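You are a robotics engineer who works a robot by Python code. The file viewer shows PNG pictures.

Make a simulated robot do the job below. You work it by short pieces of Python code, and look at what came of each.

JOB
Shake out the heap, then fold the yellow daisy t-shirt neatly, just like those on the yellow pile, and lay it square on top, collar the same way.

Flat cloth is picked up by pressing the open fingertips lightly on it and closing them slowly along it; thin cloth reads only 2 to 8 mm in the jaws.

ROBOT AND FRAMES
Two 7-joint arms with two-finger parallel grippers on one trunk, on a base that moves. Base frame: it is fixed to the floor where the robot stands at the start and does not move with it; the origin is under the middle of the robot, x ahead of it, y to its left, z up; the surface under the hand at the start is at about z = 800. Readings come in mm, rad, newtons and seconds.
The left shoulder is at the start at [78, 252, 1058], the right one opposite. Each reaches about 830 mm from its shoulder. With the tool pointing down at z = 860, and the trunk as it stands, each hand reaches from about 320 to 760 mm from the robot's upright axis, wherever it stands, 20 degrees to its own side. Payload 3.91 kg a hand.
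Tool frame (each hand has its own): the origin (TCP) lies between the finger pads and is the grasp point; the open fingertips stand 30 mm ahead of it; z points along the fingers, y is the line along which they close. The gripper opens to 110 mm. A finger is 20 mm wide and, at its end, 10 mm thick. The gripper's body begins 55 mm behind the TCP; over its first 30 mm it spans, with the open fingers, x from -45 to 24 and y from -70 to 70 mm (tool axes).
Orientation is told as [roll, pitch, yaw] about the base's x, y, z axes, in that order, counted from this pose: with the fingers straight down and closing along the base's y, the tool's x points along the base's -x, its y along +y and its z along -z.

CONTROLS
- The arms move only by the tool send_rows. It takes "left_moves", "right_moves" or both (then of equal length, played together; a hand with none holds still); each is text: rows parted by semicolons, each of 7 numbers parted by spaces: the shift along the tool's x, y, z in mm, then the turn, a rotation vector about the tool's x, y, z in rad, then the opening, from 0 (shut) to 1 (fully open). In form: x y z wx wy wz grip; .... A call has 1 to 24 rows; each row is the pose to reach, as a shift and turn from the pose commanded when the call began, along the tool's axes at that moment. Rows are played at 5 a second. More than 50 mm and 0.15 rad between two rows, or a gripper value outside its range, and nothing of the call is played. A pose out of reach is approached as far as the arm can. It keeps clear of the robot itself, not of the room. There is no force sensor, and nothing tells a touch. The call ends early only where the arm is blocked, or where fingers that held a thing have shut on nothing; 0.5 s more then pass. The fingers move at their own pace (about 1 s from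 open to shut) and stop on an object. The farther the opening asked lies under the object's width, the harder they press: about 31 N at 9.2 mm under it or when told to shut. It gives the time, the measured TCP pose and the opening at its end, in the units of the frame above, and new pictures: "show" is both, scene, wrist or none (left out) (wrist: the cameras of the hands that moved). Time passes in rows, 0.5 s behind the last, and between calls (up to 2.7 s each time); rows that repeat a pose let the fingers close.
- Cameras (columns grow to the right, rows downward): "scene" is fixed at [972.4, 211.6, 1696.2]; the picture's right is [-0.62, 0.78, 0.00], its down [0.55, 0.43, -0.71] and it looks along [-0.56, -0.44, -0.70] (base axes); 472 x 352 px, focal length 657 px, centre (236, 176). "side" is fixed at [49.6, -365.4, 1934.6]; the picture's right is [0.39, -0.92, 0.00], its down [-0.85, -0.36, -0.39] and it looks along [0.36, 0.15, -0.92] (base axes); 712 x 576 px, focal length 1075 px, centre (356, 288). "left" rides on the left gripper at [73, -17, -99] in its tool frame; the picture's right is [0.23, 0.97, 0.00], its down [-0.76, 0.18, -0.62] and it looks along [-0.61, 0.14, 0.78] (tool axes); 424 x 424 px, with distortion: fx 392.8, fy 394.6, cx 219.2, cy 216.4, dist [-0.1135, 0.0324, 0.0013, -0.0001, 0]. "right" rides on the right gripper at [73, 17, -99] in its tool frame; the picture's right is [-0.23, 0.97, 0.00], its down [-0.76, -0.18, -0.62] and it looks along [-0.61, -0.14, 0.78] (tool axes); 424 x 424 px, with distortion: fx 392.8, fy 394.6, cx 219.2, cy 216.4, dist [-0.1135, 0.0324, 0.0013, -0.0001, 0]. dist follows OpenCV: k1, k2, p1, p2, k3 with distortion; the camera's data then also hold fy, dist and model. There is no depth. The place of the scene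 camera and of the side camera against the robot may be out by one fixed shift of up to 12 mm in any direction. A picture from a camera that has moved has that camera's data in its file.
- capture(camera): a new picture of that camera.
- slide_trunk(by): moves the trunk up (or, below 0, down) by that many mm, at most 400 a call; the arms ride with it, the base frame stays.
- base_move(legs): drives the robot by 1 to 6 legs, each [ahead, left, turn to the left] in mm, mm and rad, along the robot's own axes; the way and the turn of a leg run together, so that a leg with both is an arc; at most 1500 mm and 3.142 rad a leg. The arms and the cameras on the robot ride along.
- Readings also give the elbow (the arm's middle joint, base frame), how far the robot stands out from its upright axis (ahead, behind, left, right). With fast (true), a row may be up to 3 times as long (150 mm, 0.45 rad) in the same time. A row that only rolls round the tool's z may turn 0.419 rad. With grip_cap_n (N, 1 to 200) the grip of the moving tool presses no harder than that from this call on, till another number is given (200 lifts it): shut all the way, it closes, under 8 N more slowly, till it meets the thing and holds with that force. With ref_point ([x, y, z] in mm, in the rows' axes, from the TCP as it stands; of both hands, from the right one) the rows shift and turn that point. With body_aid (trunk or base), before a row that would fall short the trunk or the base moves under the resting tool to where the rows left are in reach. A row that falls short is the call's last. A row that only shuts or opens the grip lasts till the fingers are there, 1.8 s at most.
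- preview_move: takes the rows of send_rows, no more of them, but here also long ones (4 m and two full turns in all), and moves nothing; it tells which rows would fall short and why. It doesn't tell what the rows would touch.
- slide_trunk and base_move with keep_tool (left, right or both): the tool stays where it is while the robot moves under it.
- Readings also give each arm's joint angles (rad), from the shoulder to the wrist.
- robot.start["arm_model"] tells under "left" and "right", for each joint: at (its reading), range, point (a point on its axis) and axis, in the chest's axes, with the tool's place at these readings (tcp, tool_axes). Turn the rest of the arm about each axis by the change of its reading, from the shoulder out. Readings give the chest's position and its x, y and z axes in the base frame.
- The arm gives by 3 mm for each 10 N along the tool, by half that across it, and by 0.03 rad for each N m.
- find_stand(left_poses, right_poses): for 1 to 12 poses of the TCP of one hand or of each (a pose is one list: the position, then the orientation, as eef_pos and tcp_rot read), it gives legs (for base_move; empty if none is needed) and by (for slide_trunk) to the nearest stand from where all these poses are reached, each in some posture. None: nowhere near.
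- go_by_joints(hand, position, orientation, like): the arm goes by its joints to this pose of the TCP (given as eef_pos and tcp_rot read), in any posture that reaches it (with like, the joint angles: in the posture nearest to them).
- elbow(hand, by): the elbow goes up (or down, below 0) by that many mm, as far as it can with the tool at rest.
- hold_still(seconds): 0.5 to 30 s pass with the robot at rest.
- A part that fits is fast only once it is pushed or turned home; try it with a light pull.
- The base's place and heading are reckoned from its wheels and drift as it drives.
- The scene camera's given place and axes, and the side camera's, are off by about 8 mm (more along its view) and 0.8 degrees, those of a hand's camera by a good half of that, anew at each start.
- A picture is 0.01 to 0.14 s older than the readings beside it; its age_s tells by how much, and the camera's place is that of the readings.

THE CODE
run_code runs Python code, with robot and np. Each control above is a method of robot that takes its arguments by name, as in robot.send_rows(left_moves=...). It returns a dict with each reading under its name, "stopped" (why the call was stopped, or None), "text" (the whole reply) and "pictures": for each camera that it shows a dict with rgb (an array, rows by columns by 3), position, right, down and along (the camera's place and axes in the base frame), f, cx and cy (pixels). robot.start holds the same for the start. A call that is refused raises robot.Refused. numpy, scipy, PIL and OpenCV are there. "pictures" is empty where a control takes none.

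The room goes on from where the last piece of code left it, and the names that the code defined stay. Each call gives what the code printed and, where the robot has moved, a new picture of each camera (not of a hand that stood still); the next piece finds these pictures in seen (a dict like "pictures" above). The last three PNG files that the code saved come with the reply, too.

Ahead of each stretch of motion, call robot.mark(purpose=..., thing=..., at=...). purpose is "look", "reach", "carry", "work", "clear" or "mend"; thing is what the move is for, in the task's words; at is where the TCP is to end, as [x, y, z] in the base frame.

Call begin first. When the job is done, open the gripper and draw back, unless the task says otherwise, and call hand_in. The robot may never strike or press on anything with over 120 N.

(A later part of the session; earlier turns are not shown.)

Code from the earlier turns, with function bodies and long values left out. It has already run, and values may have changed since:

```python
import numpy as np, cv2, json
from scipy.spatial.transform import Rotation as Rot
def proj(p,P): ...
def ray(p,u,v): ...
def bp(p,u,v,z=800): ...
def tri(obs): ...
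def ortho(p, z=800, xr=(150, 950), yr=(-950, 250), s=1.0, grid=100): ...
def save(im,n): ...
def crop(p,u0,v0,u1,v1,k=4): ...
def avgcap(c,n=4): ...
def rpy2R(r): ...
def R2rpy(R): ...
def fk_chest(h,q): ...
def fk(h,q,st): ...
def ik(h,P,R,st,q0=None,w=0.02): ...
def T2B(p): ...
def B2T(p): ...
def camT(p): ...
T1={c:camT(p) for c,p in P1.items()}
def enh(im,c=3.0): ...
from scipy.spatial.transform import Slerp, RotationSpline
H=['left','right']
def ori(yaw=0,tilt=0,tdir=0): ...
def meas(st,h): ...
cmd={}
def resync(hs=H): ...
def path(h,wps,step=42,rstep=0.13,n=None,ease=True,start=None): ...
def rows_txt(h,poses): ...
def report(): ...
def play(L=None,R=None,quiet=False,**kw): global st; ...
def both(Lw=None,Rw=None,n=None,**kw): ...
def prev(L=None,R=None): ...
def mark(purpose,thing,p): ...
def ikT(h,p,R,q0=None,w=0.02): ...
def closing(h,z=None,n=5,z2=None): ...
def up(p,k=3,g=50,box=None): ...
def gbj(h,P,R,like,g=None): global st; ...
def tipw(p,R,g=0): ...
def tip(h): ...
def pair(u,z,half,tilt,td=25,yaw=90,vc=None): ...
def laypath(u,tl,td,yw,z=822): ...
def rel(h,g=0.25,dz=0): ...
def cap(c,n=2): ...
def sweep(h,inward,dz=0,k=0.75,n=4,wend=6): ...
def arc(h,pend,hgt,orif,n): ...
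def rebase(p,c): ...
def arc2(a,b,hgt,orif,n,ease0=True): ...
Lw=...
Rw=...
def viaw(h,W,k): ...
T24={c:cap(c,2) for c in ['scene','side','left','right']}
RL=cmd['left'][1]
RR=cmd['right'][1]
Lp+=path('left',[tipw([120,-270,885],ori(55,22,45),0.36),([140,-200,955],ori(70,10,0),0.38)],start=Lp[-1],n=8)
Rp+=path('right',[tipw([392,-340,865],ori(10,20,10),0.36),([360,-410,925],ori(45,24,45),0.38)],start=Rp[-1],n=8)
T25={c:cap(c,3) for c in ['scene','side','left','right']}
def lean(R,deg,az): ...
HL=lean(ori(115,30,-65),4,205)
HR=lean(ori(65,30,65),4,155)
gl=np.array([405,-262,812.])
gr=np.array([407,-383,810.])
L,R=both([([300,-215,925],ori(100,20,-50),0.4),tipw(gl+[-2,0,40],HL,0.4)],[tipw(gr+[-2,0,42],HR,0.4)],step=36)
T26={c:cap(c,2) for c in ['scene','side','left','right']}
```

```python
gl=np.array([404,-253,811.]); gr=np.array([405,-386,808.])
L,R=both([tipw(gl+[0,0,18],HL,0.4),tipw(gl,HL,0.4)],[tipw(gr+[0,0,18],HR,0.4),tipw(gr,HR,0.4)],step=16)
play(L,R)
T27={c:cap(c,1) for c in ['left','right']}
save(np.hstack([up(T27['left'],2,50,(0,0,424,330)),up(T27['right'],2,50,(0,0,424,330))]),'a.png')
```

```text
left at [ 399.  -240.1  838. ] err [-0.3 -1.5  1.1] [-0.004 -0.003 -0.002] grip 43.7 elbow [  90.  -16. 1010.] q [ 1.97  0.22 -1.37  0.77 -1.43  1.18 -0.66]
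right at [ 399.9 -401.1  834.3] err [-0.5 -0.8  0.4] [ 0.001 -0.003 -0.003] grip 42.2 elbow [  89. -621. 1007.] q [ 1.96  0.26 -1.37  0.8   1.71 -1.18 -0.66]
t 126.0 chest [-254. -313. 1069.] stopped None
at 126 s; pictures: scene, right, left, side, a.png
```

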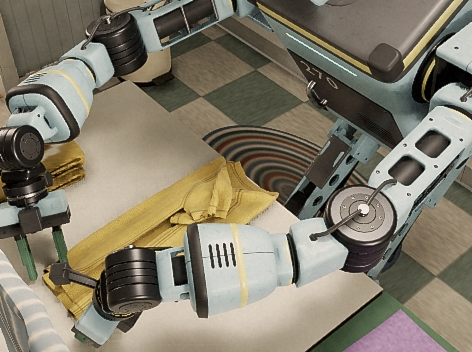

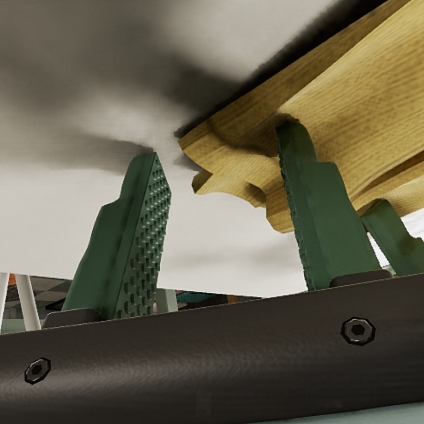

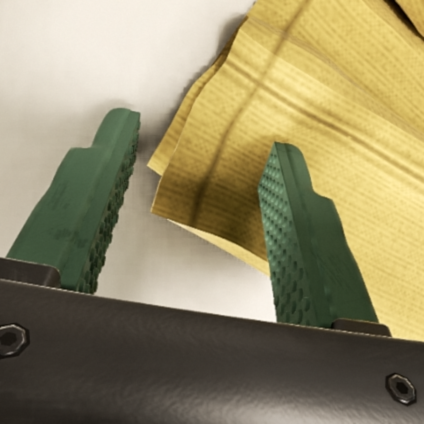

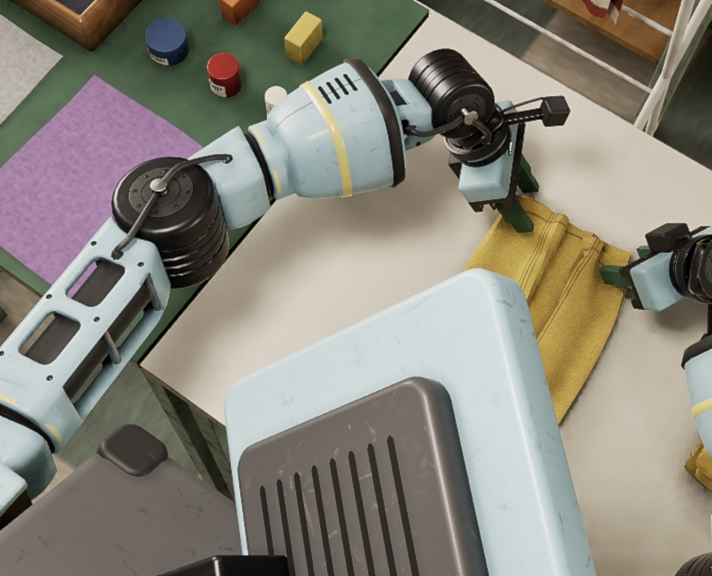

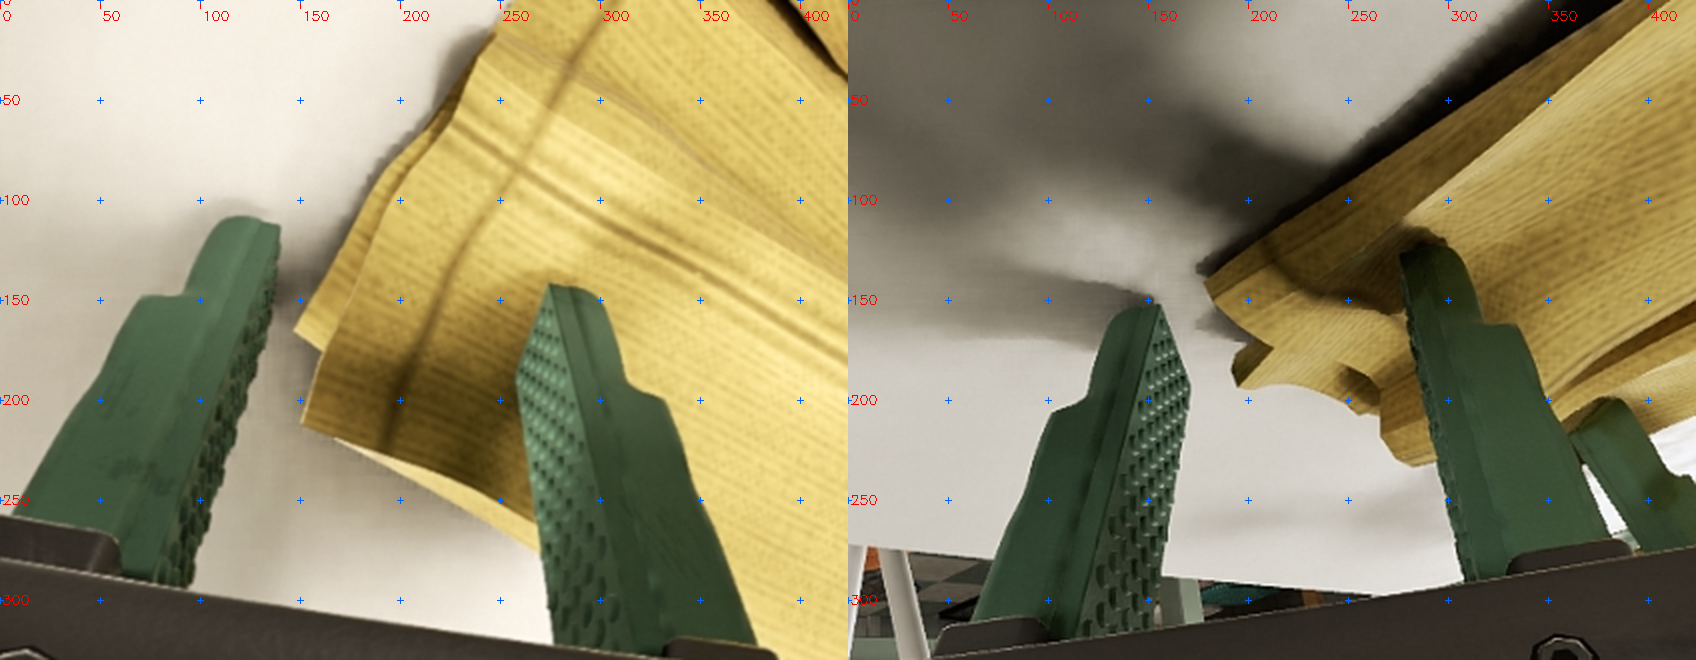

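```python
play(sweep('left',[-0.905,-0.425,0],-1.5,k=0.65,n=5,wend=8),sweep('right',[-0.905,0.425,0],-2.5,k=0.65,n=5,wend=8))
T27={c:cap(c,1) for c in ['left','right']}
save(np.hstack([up(T27['left'],2,50,(0,0,424,330)),up(T27['right'],2,50,(0,0,424,330))]),'a.png')
print(tip('left'),tip('right'))
```

```text
left at [ 389.  -244.4  838.8] err [ 0.3 -0.8  3.4] [-0.002 -0.002  0.   ] grip 5.3 elbow [  88.   -6. 1008.] q [ 1.97  0.25 -1.38  0.86 -1.44  1.16 -0.6 ]
right at [ 389.5 -395.9  834.5] err [-0.2 -0.5  3.1] [ 0.002 -0.002  0.001] grip 3.1 elbow [  87. -632. 1005.] q [ 1.96  0.29 -1.38  0.89  1.7  -1.16 -0.61]
t 128.0 chest [-254. -313. 1069.] stopped None
[ 393.4115 -257.9725  809.5   ] [ 394.4115 -381.0275  805.5   ]
at 128 s; pictures: scene, right, left, side, a.png
```

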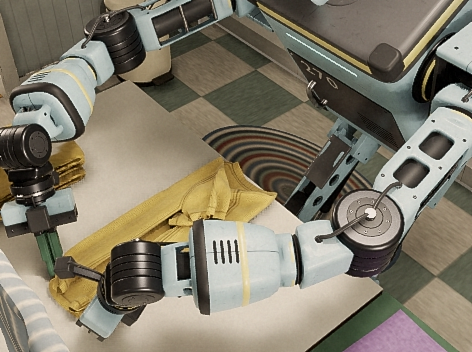

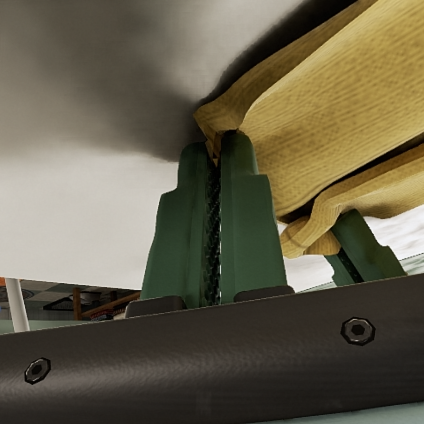

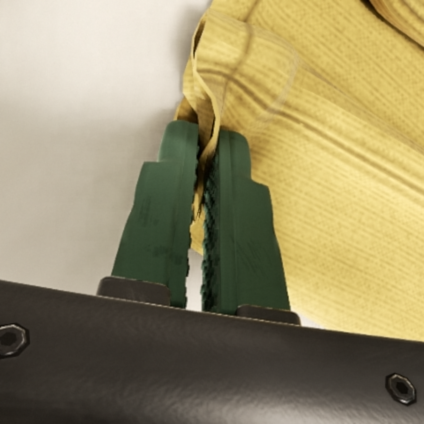

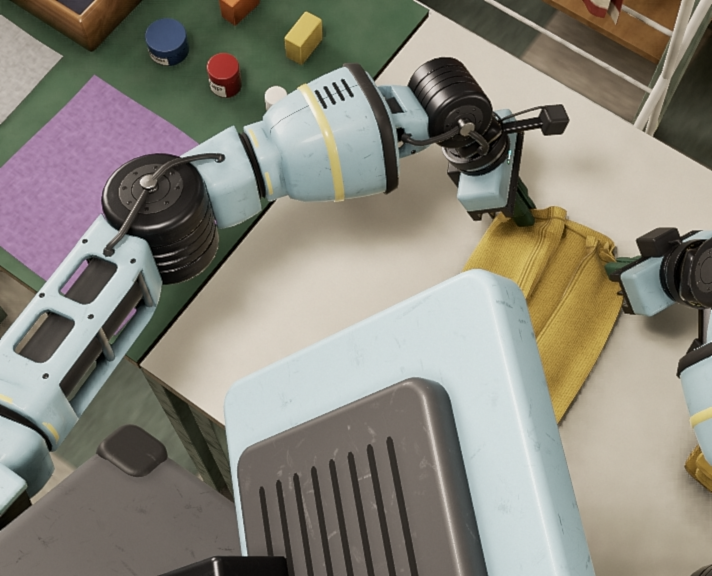

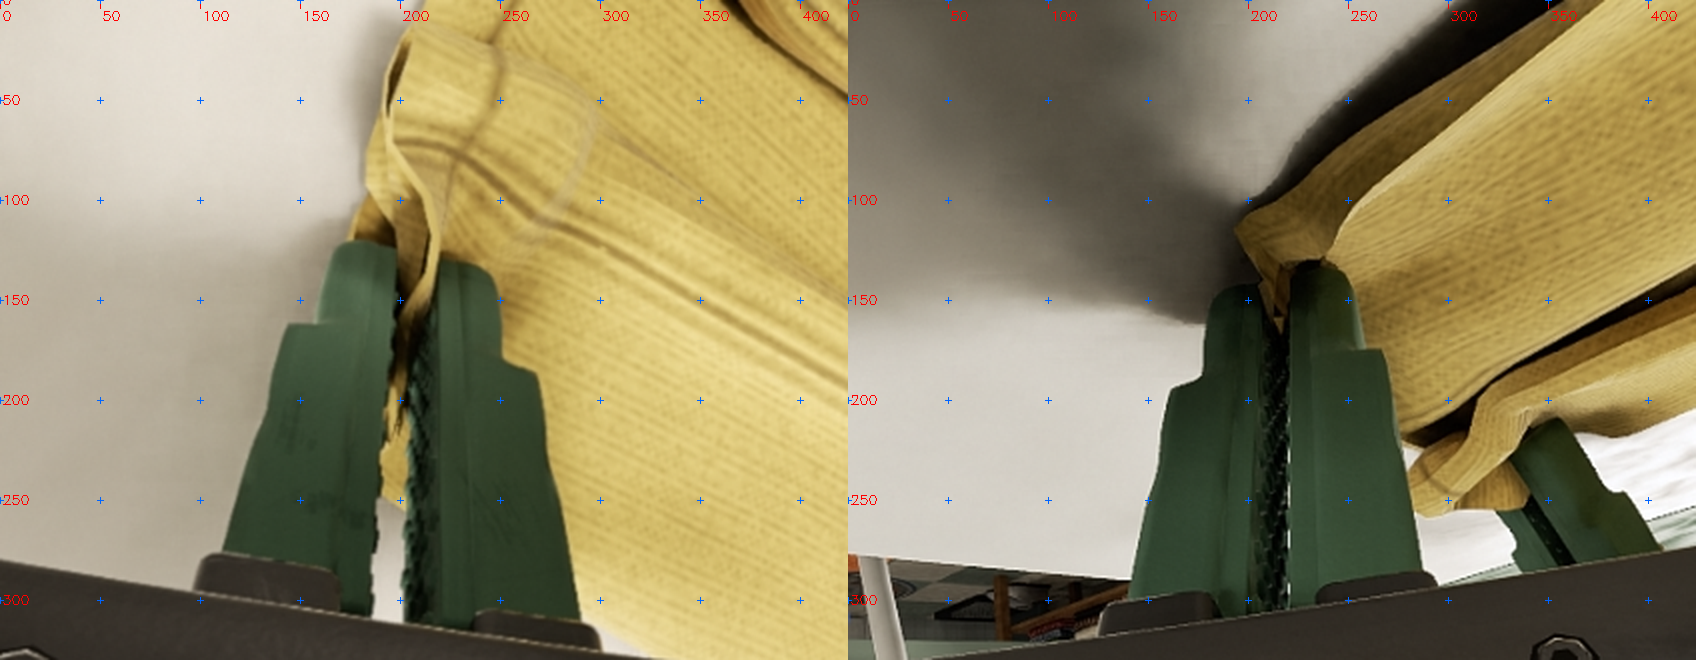

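```python
aL=tip('left'); aR=tip('right')
eL=np.array([31,-284,831.]); eR=np.array([35,-407,828.])
def hori(h,f):
    if h=='left': y=115-50*f; return lean(ori(y,30-6*f,y-180),4*(1-f),205)
    y=65+50*f; return lean(ori(y,30-6*f,y),4*(1-f),155)
def hw(h,x,z):
    a,e=(aL,eL) if h=='left' else (aR,eR)
    f=(392-x)/(392-33); p=a+(e-a)*f; p[2]=z+(0 if h=='left' else -3)
    return tipw(p,hori(h,np.clip(f,0,1)),0)
prof=[(388,822),(335,868),(215,978),(188,982),(100,901),(52,853),(33,831)]
L,R=both([hw('left',*w) for w in prof],[hw('right',*w) for w in prof],step=28); prev(L,R)
mark('work','fold the t-shirt in half, hem to collar',R[-1][0])
L,R=both([hw('left',*w) for w in prof[:2]],[hw('right',*w) for w in prof[:2]],step=24)
play(L,R)
T28={c:cap(c,1) for c in ['left','right','scene']}
save(np.hstack([up(T28['left'],2,50,(0,0,424,330)),up(T28['right'],2,50,(0,0,424,330))]),'a.png')
save(up(T28['scene'],4,50,(20,130,320,352)),'b.png')
```

```text
every row is in reach
left at [ 332.  -248.4  894.3] err [-1.  -0.9  0.2] [ 0.002 -0.003 -0.   ] grip 5.0 elbow [  79.   43. 1035.] q [ 2.05  0.4  -1.4   1.22 -1.41  1.23 -0.5 ]
right at [ 333.7 -400.7  891.3] err [-0.8 -1.   0.2] [-0.004  0.001 -0.002] grip 3.1 elbow [  75. -683. 1030.] q [ 2.03  0.45 -1.38  1.23  1.73 -1.25 -0.52]
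t 129.5 chest [-254. -313. 1069.] stopped None
at 129 s; pictures: scene, right, left, side, a.png, b.png
```

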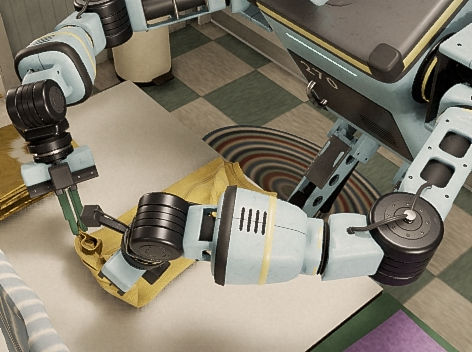

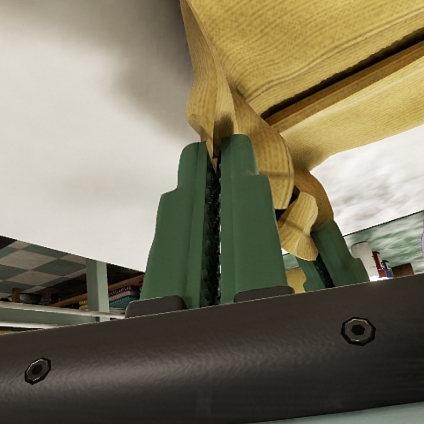

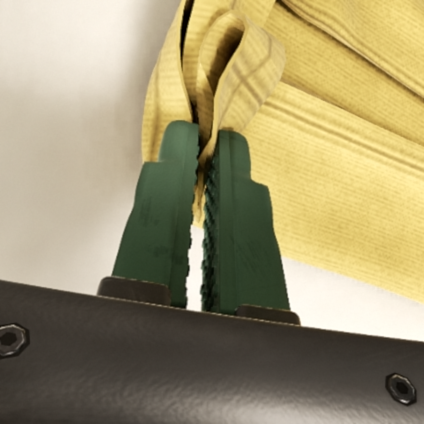

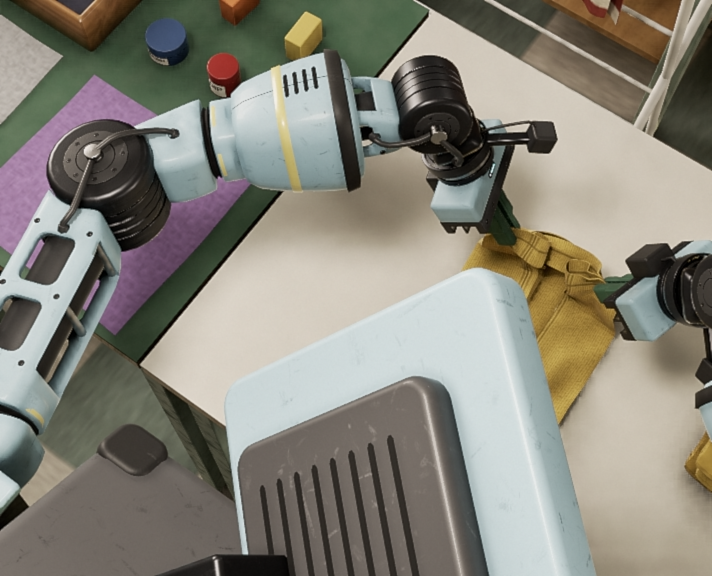

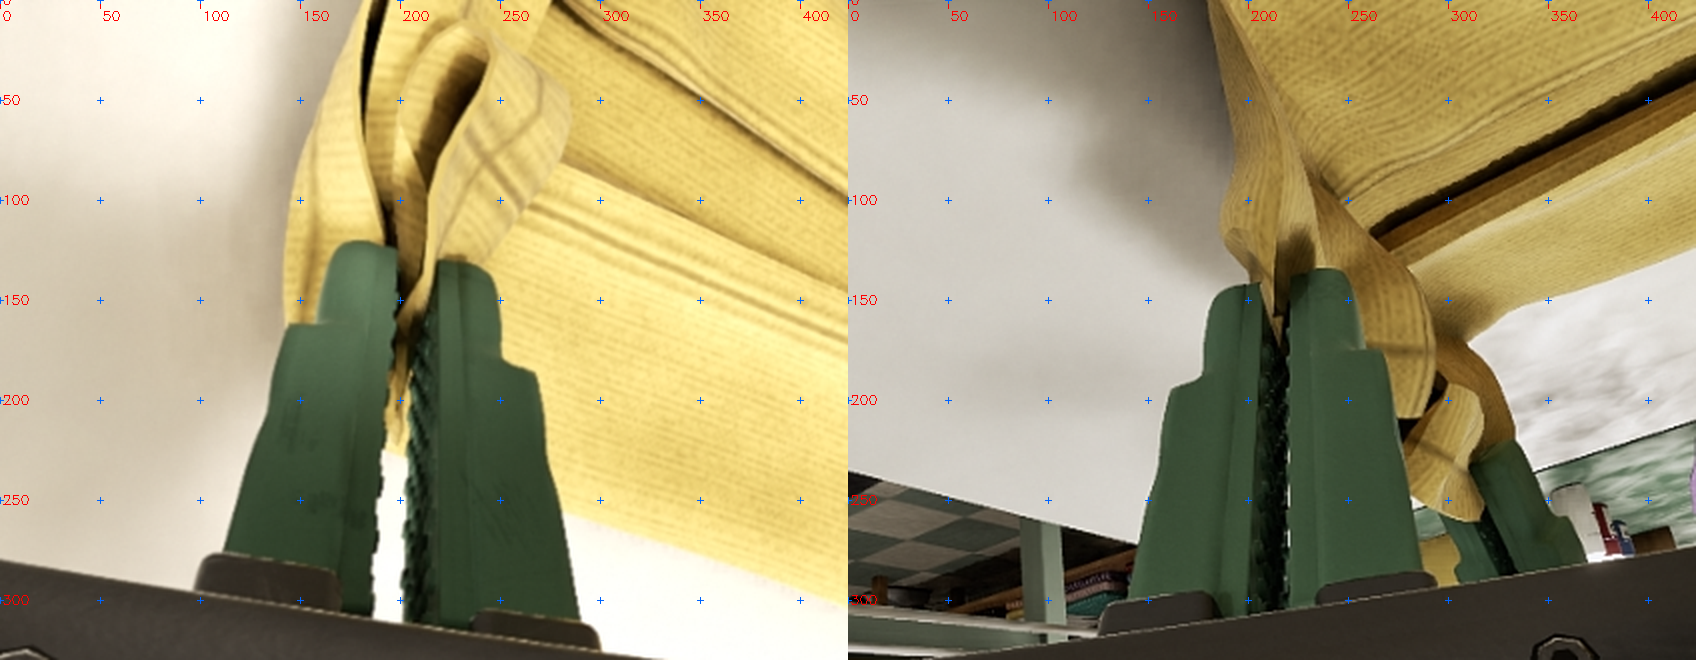

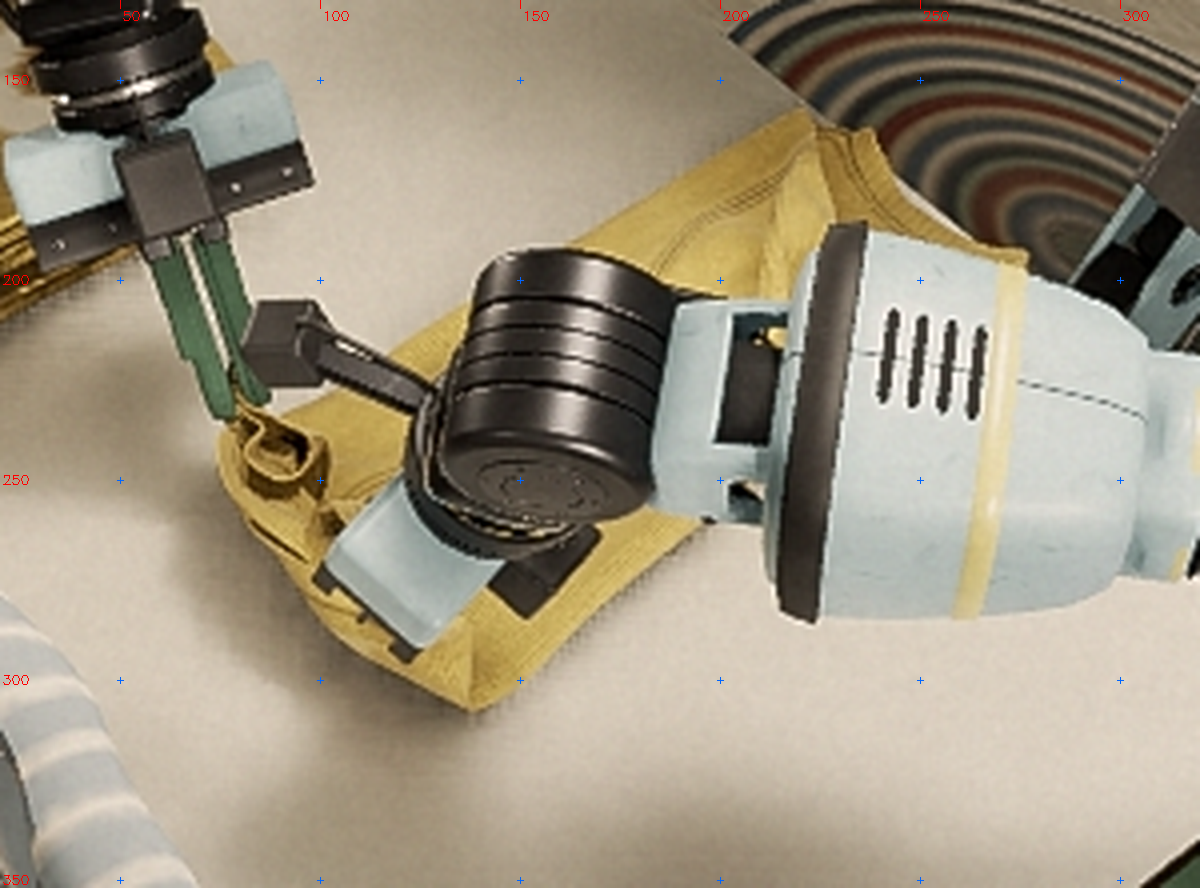

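```python
pr=prof[2:-1]+[(36,836)]
L,R=both([hw('left',*w) for w in pr],[hw('right',*w) for w in pr],step=28); print(len(L))
play(L,R)
T29={c:cap(c,2) for c in ['left','right','scene']}
save(np.hstack([up(T29['left'],2,50,(0,0,424,330)),up(T29['right'],2,50,(0,0,424,330))]),'a.png')
save(up(T29['scene'],5,50,(100,110,330,290)),'b.png')
save(ortho(T29['scene'],822,(-40,260),(-500,-200),3,50),'c.png')
```

```text
16
left at [  38.9 -274.1  863.4] err [-0.2 -1.4  0. ] [-0.003 -0.001 -0.003] grip 5.0 elbow [  50.  104. 1015.] q [ 1.98  0.6  -1.48  2.22 -1.5   1.26 -0.43]
right at [  42.5 -418.6  860.1] err [-0.6 -0.7 -0.3] [0.004 0.001 0.003] grip 3.1 elbow [   6. -790. 1010.] q [ 1.92  0.83 -1.42  2.28  1.68 -1.3  -0.58]
t 133.2 chest [-254. -313. 1069.] stopped None
at 133 s; pictures: scene, right, left, side, a.png, b.png, c.png
```

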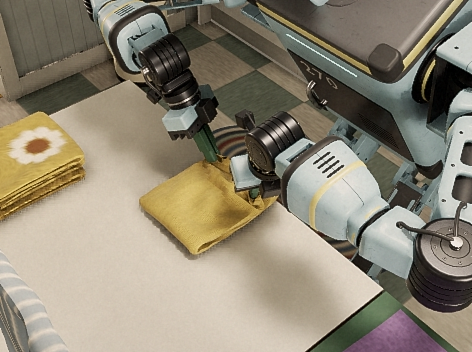

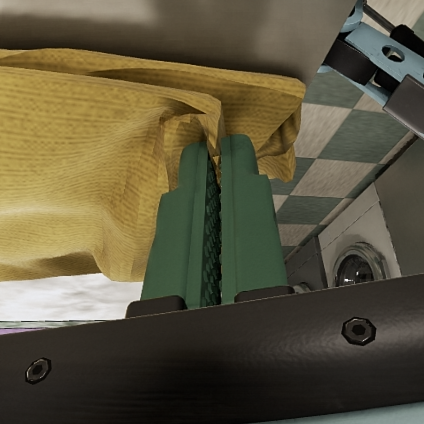

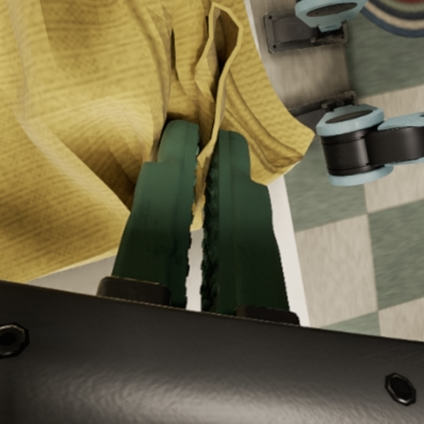

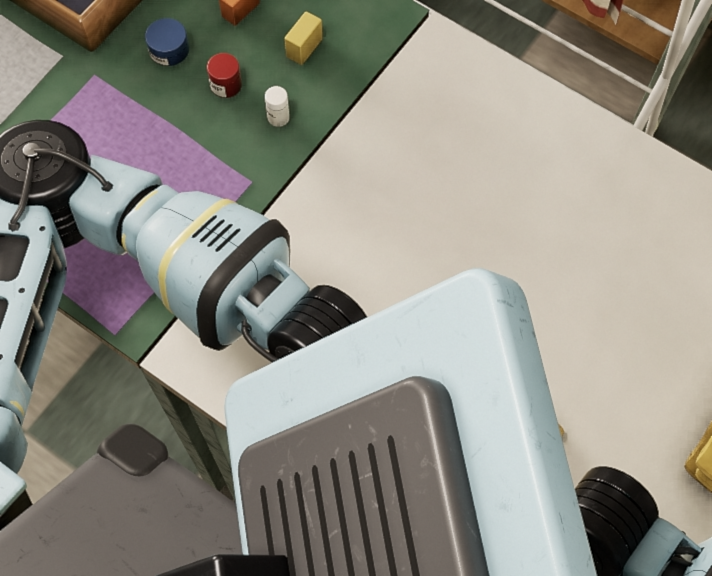

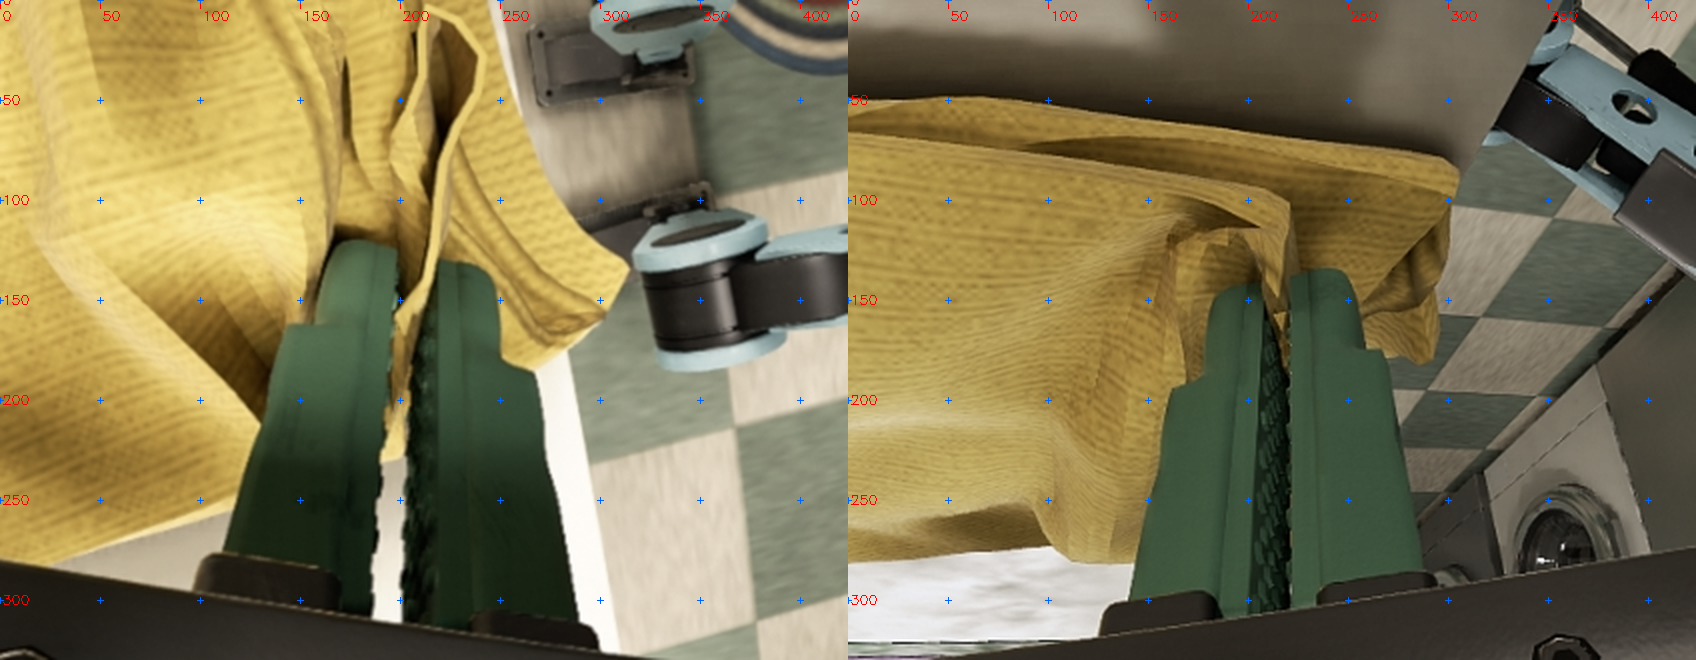

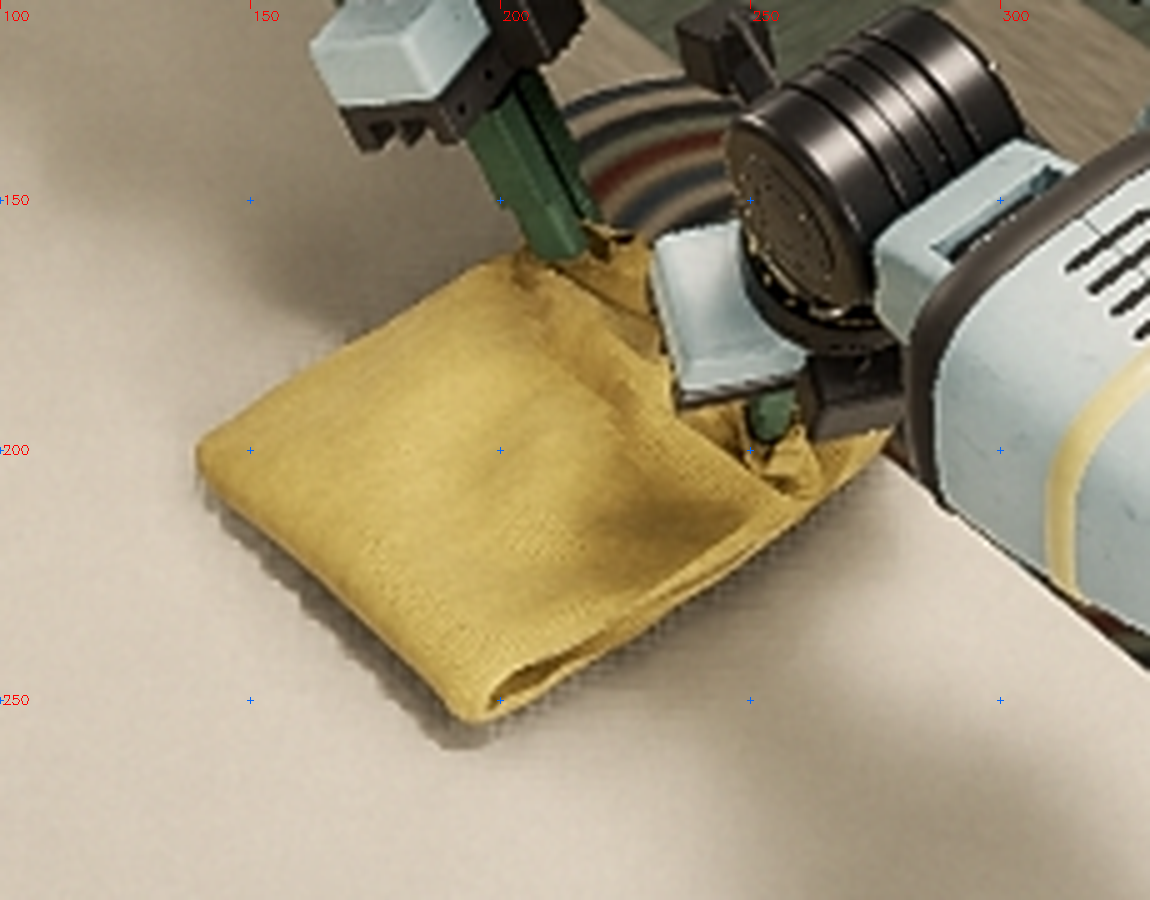

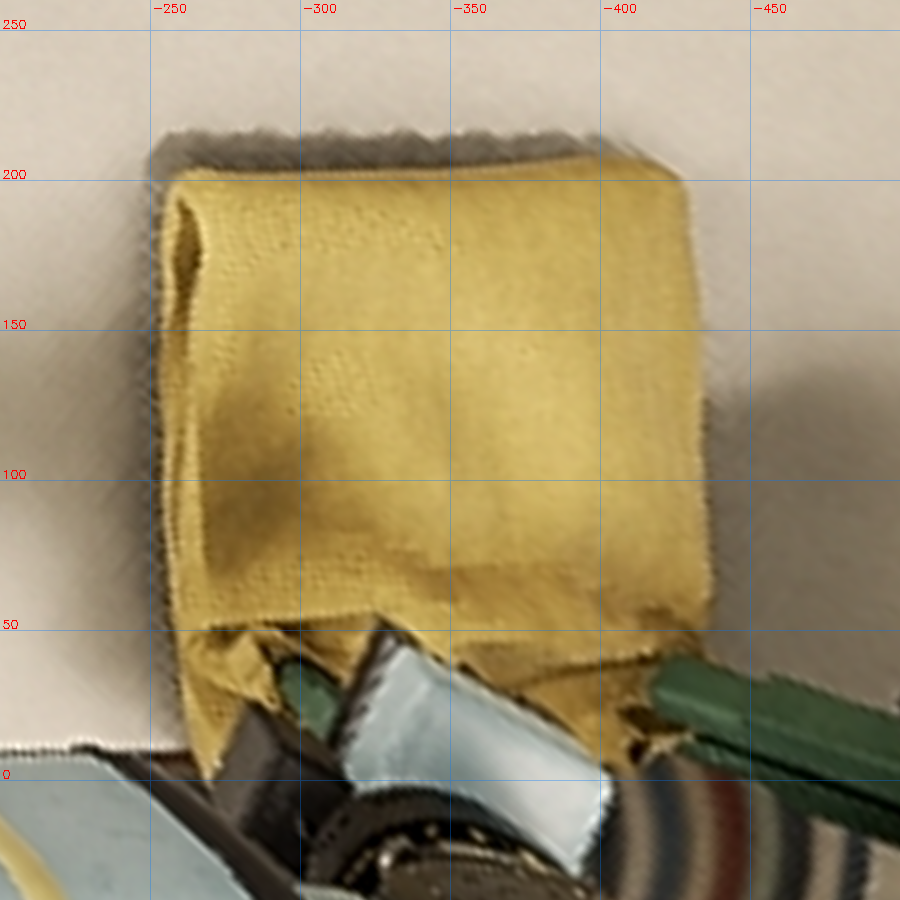

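```python
def sh(h,d,g): p,R,_=cmd[h]; return (p+np.array(d,float),R,g)
seq=[([-4,0,-4],0),([-8,0,-6],0.14),([-18,0,-6],0.24),([-30,0,-6],0.26),([-42,0,-4],0.26),([-50,0,4],0.3)]
L=[sh('left',d,g) for d,g in seq]; R=[sh('right',d,g) for d,g in seq]
prev(L,R)
```

```text
every row is in reach
at 133 s; pictures: scene, side
```

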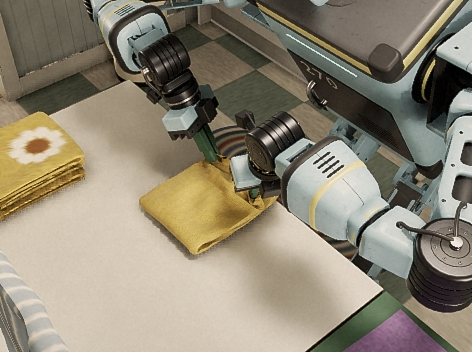

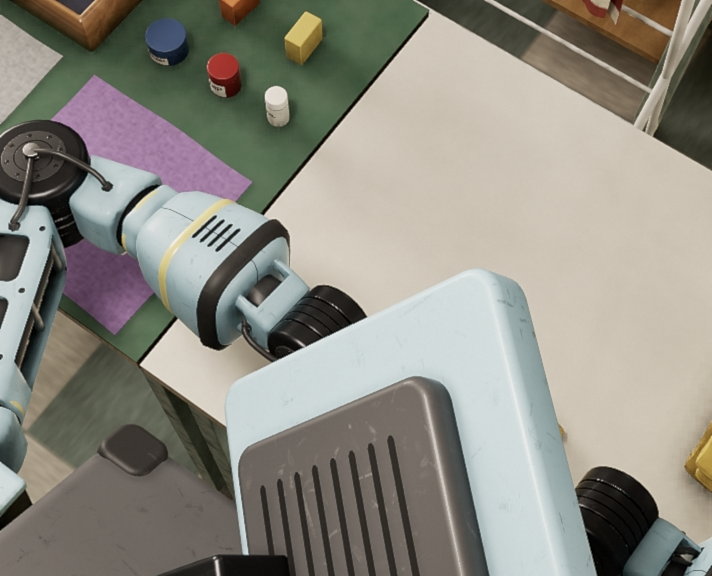

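```python
seq+=[([-48,0,22],0.36)]
L=[sh('left',d,g) for d,g in seq]; R=[sh('right',d,g) for d,g in seq]
mark('work','fold the t-shirt in half, hem to collar',R[-1][0])
play(L,R)
T30={c:cap(c,2) for c in ['left','right','scene']}
save(np.hstack([up(T30['left'],2,50,(0,0,424,330)),up(T30['right'],2,50,(0,0,424,330))]),'a.png')
save(up(T30['scene'],5,50,(100,110,330,290)),'b.png')
save(np.hstack([ortho(T30[c],820,(-50,230),(-470,-230),2.6,50) for c in ['scene','left','right']]),'c.png')
```

```text
left at [  -9.4 -273.2  885. ] err [-0.5 -0.5 -0.4] [-0.004 -0.002 -0.003] grip 39.6 elbow [  51.  103. 1023.] q [ 2.    0.6  -1.44  2.38 -1.51  1.28 -0.25]
right at [  -5.3 -418.7  881.5] err [-0.4 -0.7 -0.9] [ 0.002 -0.003 -0.001] grip 39.1 elbow [   2. -795. 1017.] q [ 1.94  0.85 -1.38  2.45  1.69 -1.31 -0.42]
t 135.1 chest [-254. -313. 1069.] stopped None
at 135 s; pictures: scene, right, left, side, a.png, b.png, c.png
```

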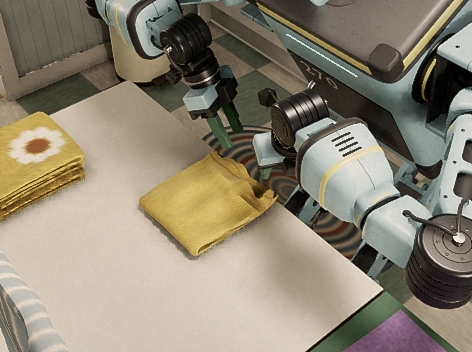

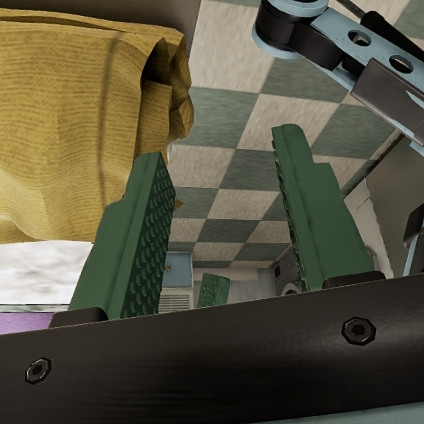

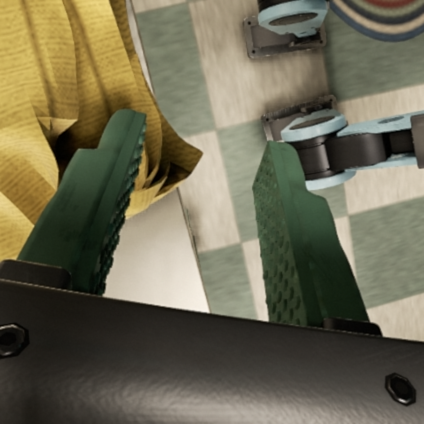

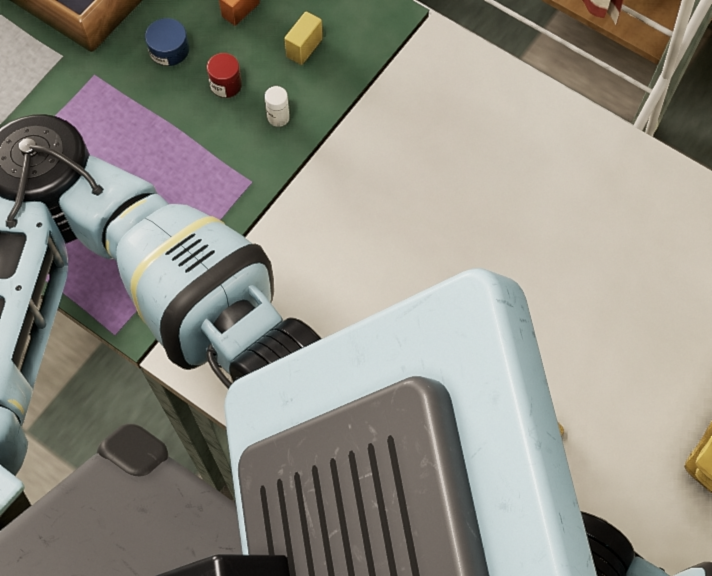

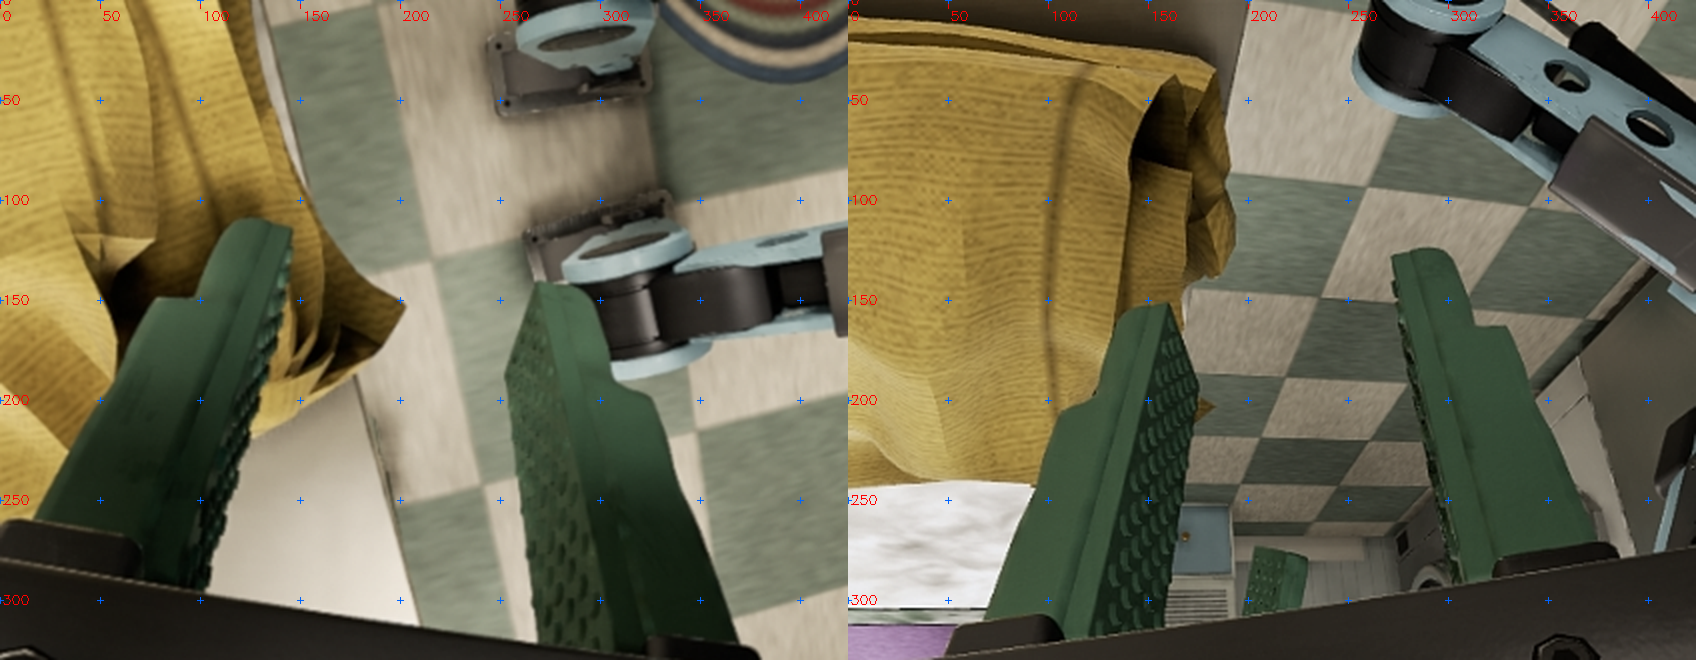

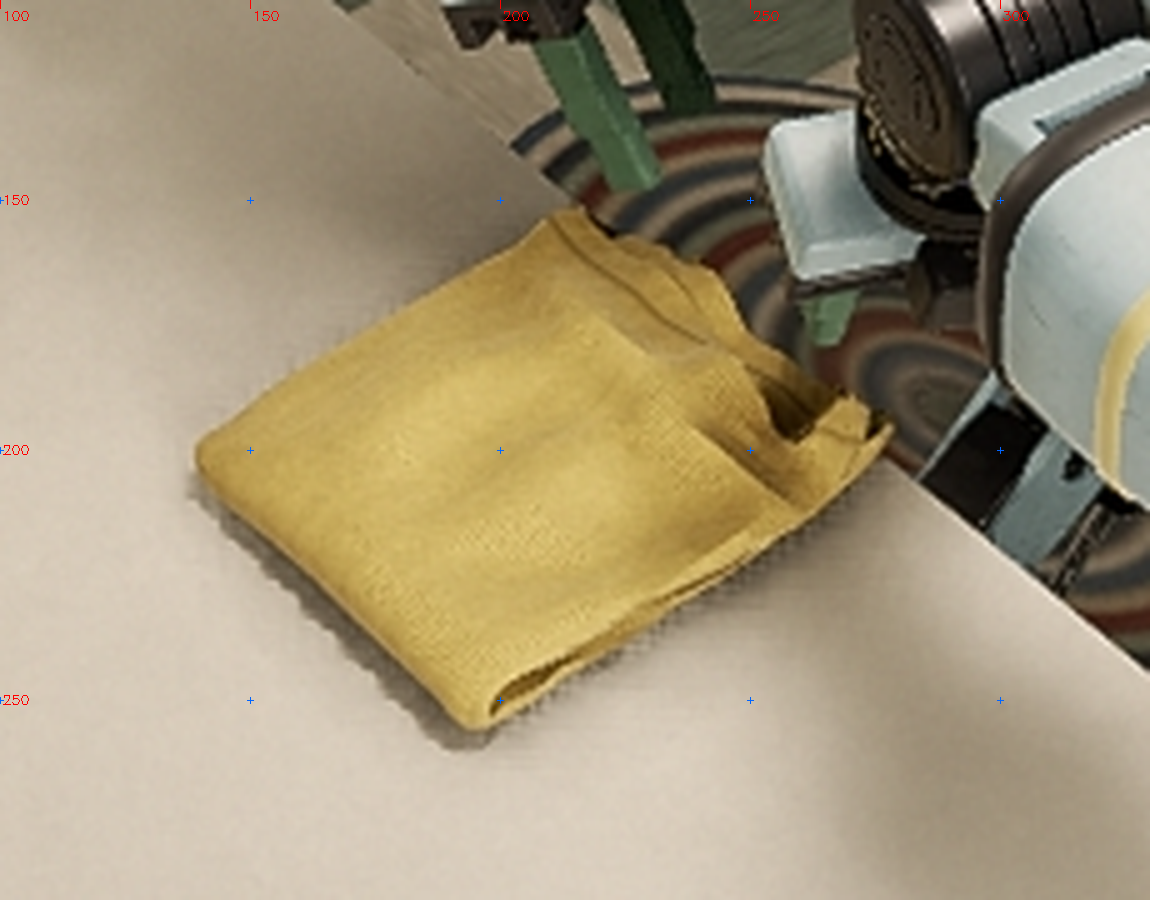

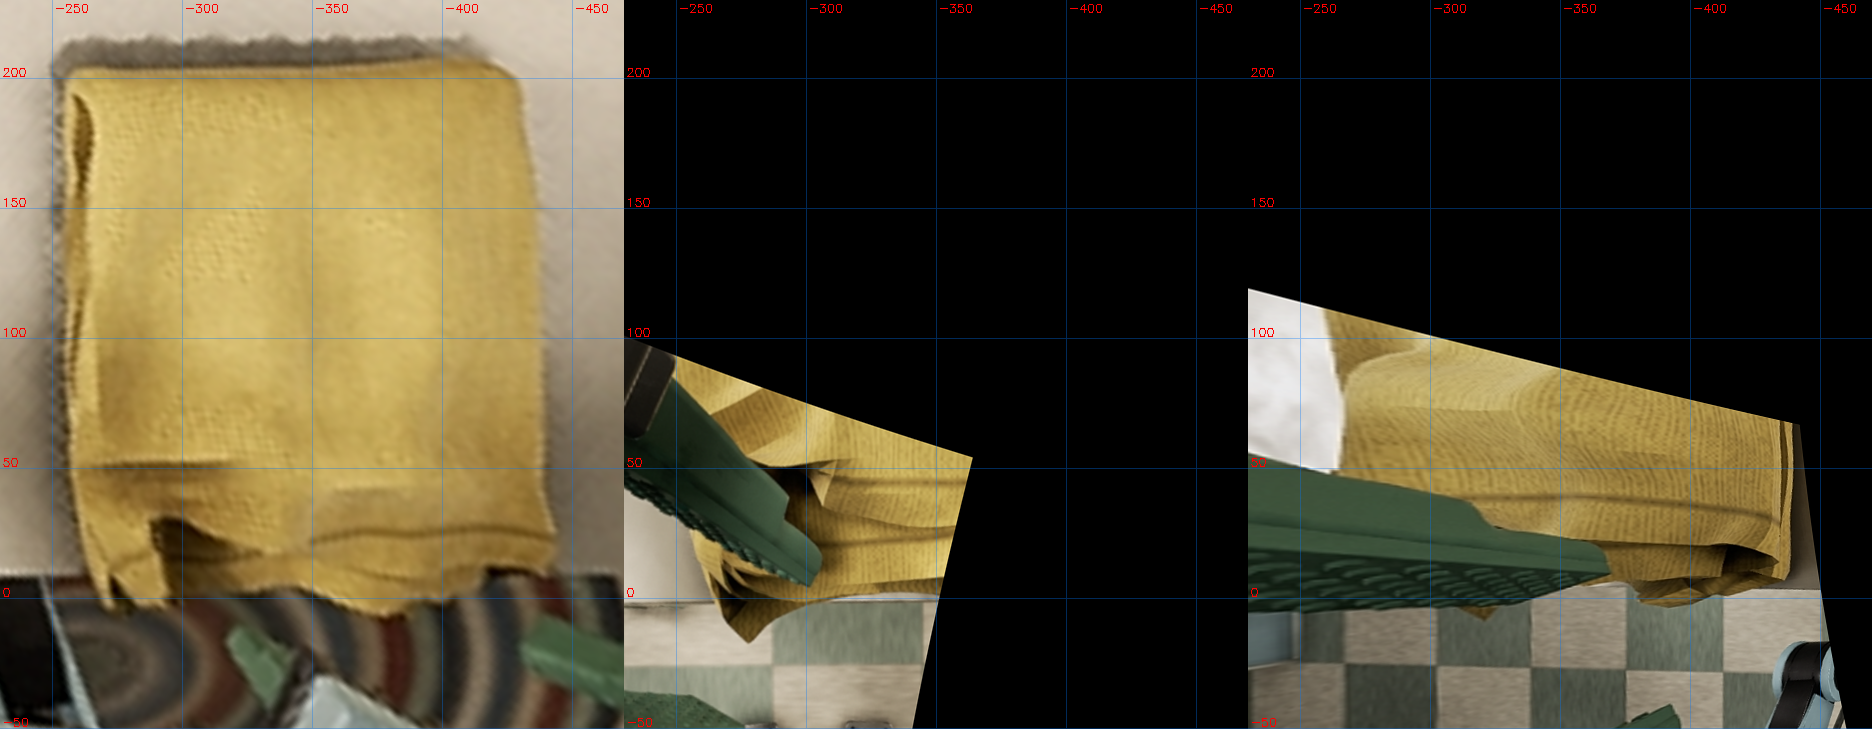

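```python
c=T30['scene']; c0=cap('scene',1)
r=T1['scene']
for px in [(293,192),(200,138),(240,126),(300,137),(350,170),(383,210),(378,245),(365,265)]: print('rug',px,bp(r,*px,3).round())
for px in [(243,17),(250,58),(325,42),(262,117),(335,97),(268,140),(352,20),(410,38)]: print('foot',px,bp(T30['left'],*px,20).round())
def gori(h,phi,ln=14):
    return ori(90,phi,0)@Rot.from_euler('y',(ln if h=='left' else -ln),degrees=True).as_matrix()
def byF(h,F,w,phi,ln=14):
    R_=gori(h,phi,ln); cdir=-R_[:,1]
    return tipw(np.asarray(F,float)-cdir*w/2,R_,w/110)
for h,v in zip(H,[-284,-412]):
    print(gori(h,55)[:,2].round(2),gori(h,55)[:,1].round(2))
    for back in (120,150,190):
        P,R_,g=byF(h,[8,v,815],12,55)
        q,e,er=ikT(h,P+[back,33,0],R_); print(h,back,q.round(2),round(e,1),round(er,3))
for back in (150,190):
    prev([(byF('left',[8,-284,815],12,55)[0]+[back,33,0],gori('left',55),0.3)],[(byF('right',[8,-412,815],12,55)[0]+[back,33,0],gori('right',55),0.3)])
```

```text
rug (293, 192) [-611. -792.    3.]
rug (200, 138) [ -535. -1240.     3.]
rug (240, 126) [ -702. -1195.     3.]
rug (300, 137) [-839. -993.    3.]
rug (350, 170) [-852. -739.    3.]
rug (383, 210) [-792. -526.    3.]
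rug (378, 245) [-658. -432.    3.]
rug (365, 265) [-563. -403.    3.]
foot (243, 17) [-235. -462.   20.]
foot (250, 58) [-233. -365.   20.]
foot (325, 42) [-427. -366.   20.]
foot (262, 117) [-235. -219.   20.]
foot (335, 97) [-432. -229.   20.]
foot (268, 140) [-240. -160.   20.]
foot (352, 20) [-505. -406.   20.]
foot (410, 38) [-657. -336.   20.]
[ 0.79 -0.24 -0.56] [-0.57  0.   -0.82]
left 120 [ 2.62 -0.01 -2.54  2.48 -2.83  1.4   1.25] 0.9 0.006
left 150 [ 2.63  0.05 -2.54  2.41 -2.83  1.3   1.18] 1.4 0.017
left 190 [ 2.55  0.22 -2.45  2.29 -2.83  1.21  0.95] 1.8 0.023
[ 0.79  0.24 -0.56] [-0.57  0.   -0.82]
right 120 [ 1.66  0.61 -1.68  2.48  0.05 -1.63  0.11] 3.6 0.005
right 150 [ 1.65  0.64 -1.61  2.42  0.09 -1.54  0.06] 0.0 0.0
right 190 [ 1.67  0.65 -1.56  2.31  0.15 -1.42  0.01] 0.0 0.0
right hand would fall short: row 1 (row 1: joint 4 at its end (1 is at the shoulder); short by 98.0 mm and 0.733 rad; another posture of the arm reaches the last pose; with body_aid the robot looks for a place from which the rows are in reach)
every row is in reach
at 135 s; pictures: scene, side
```

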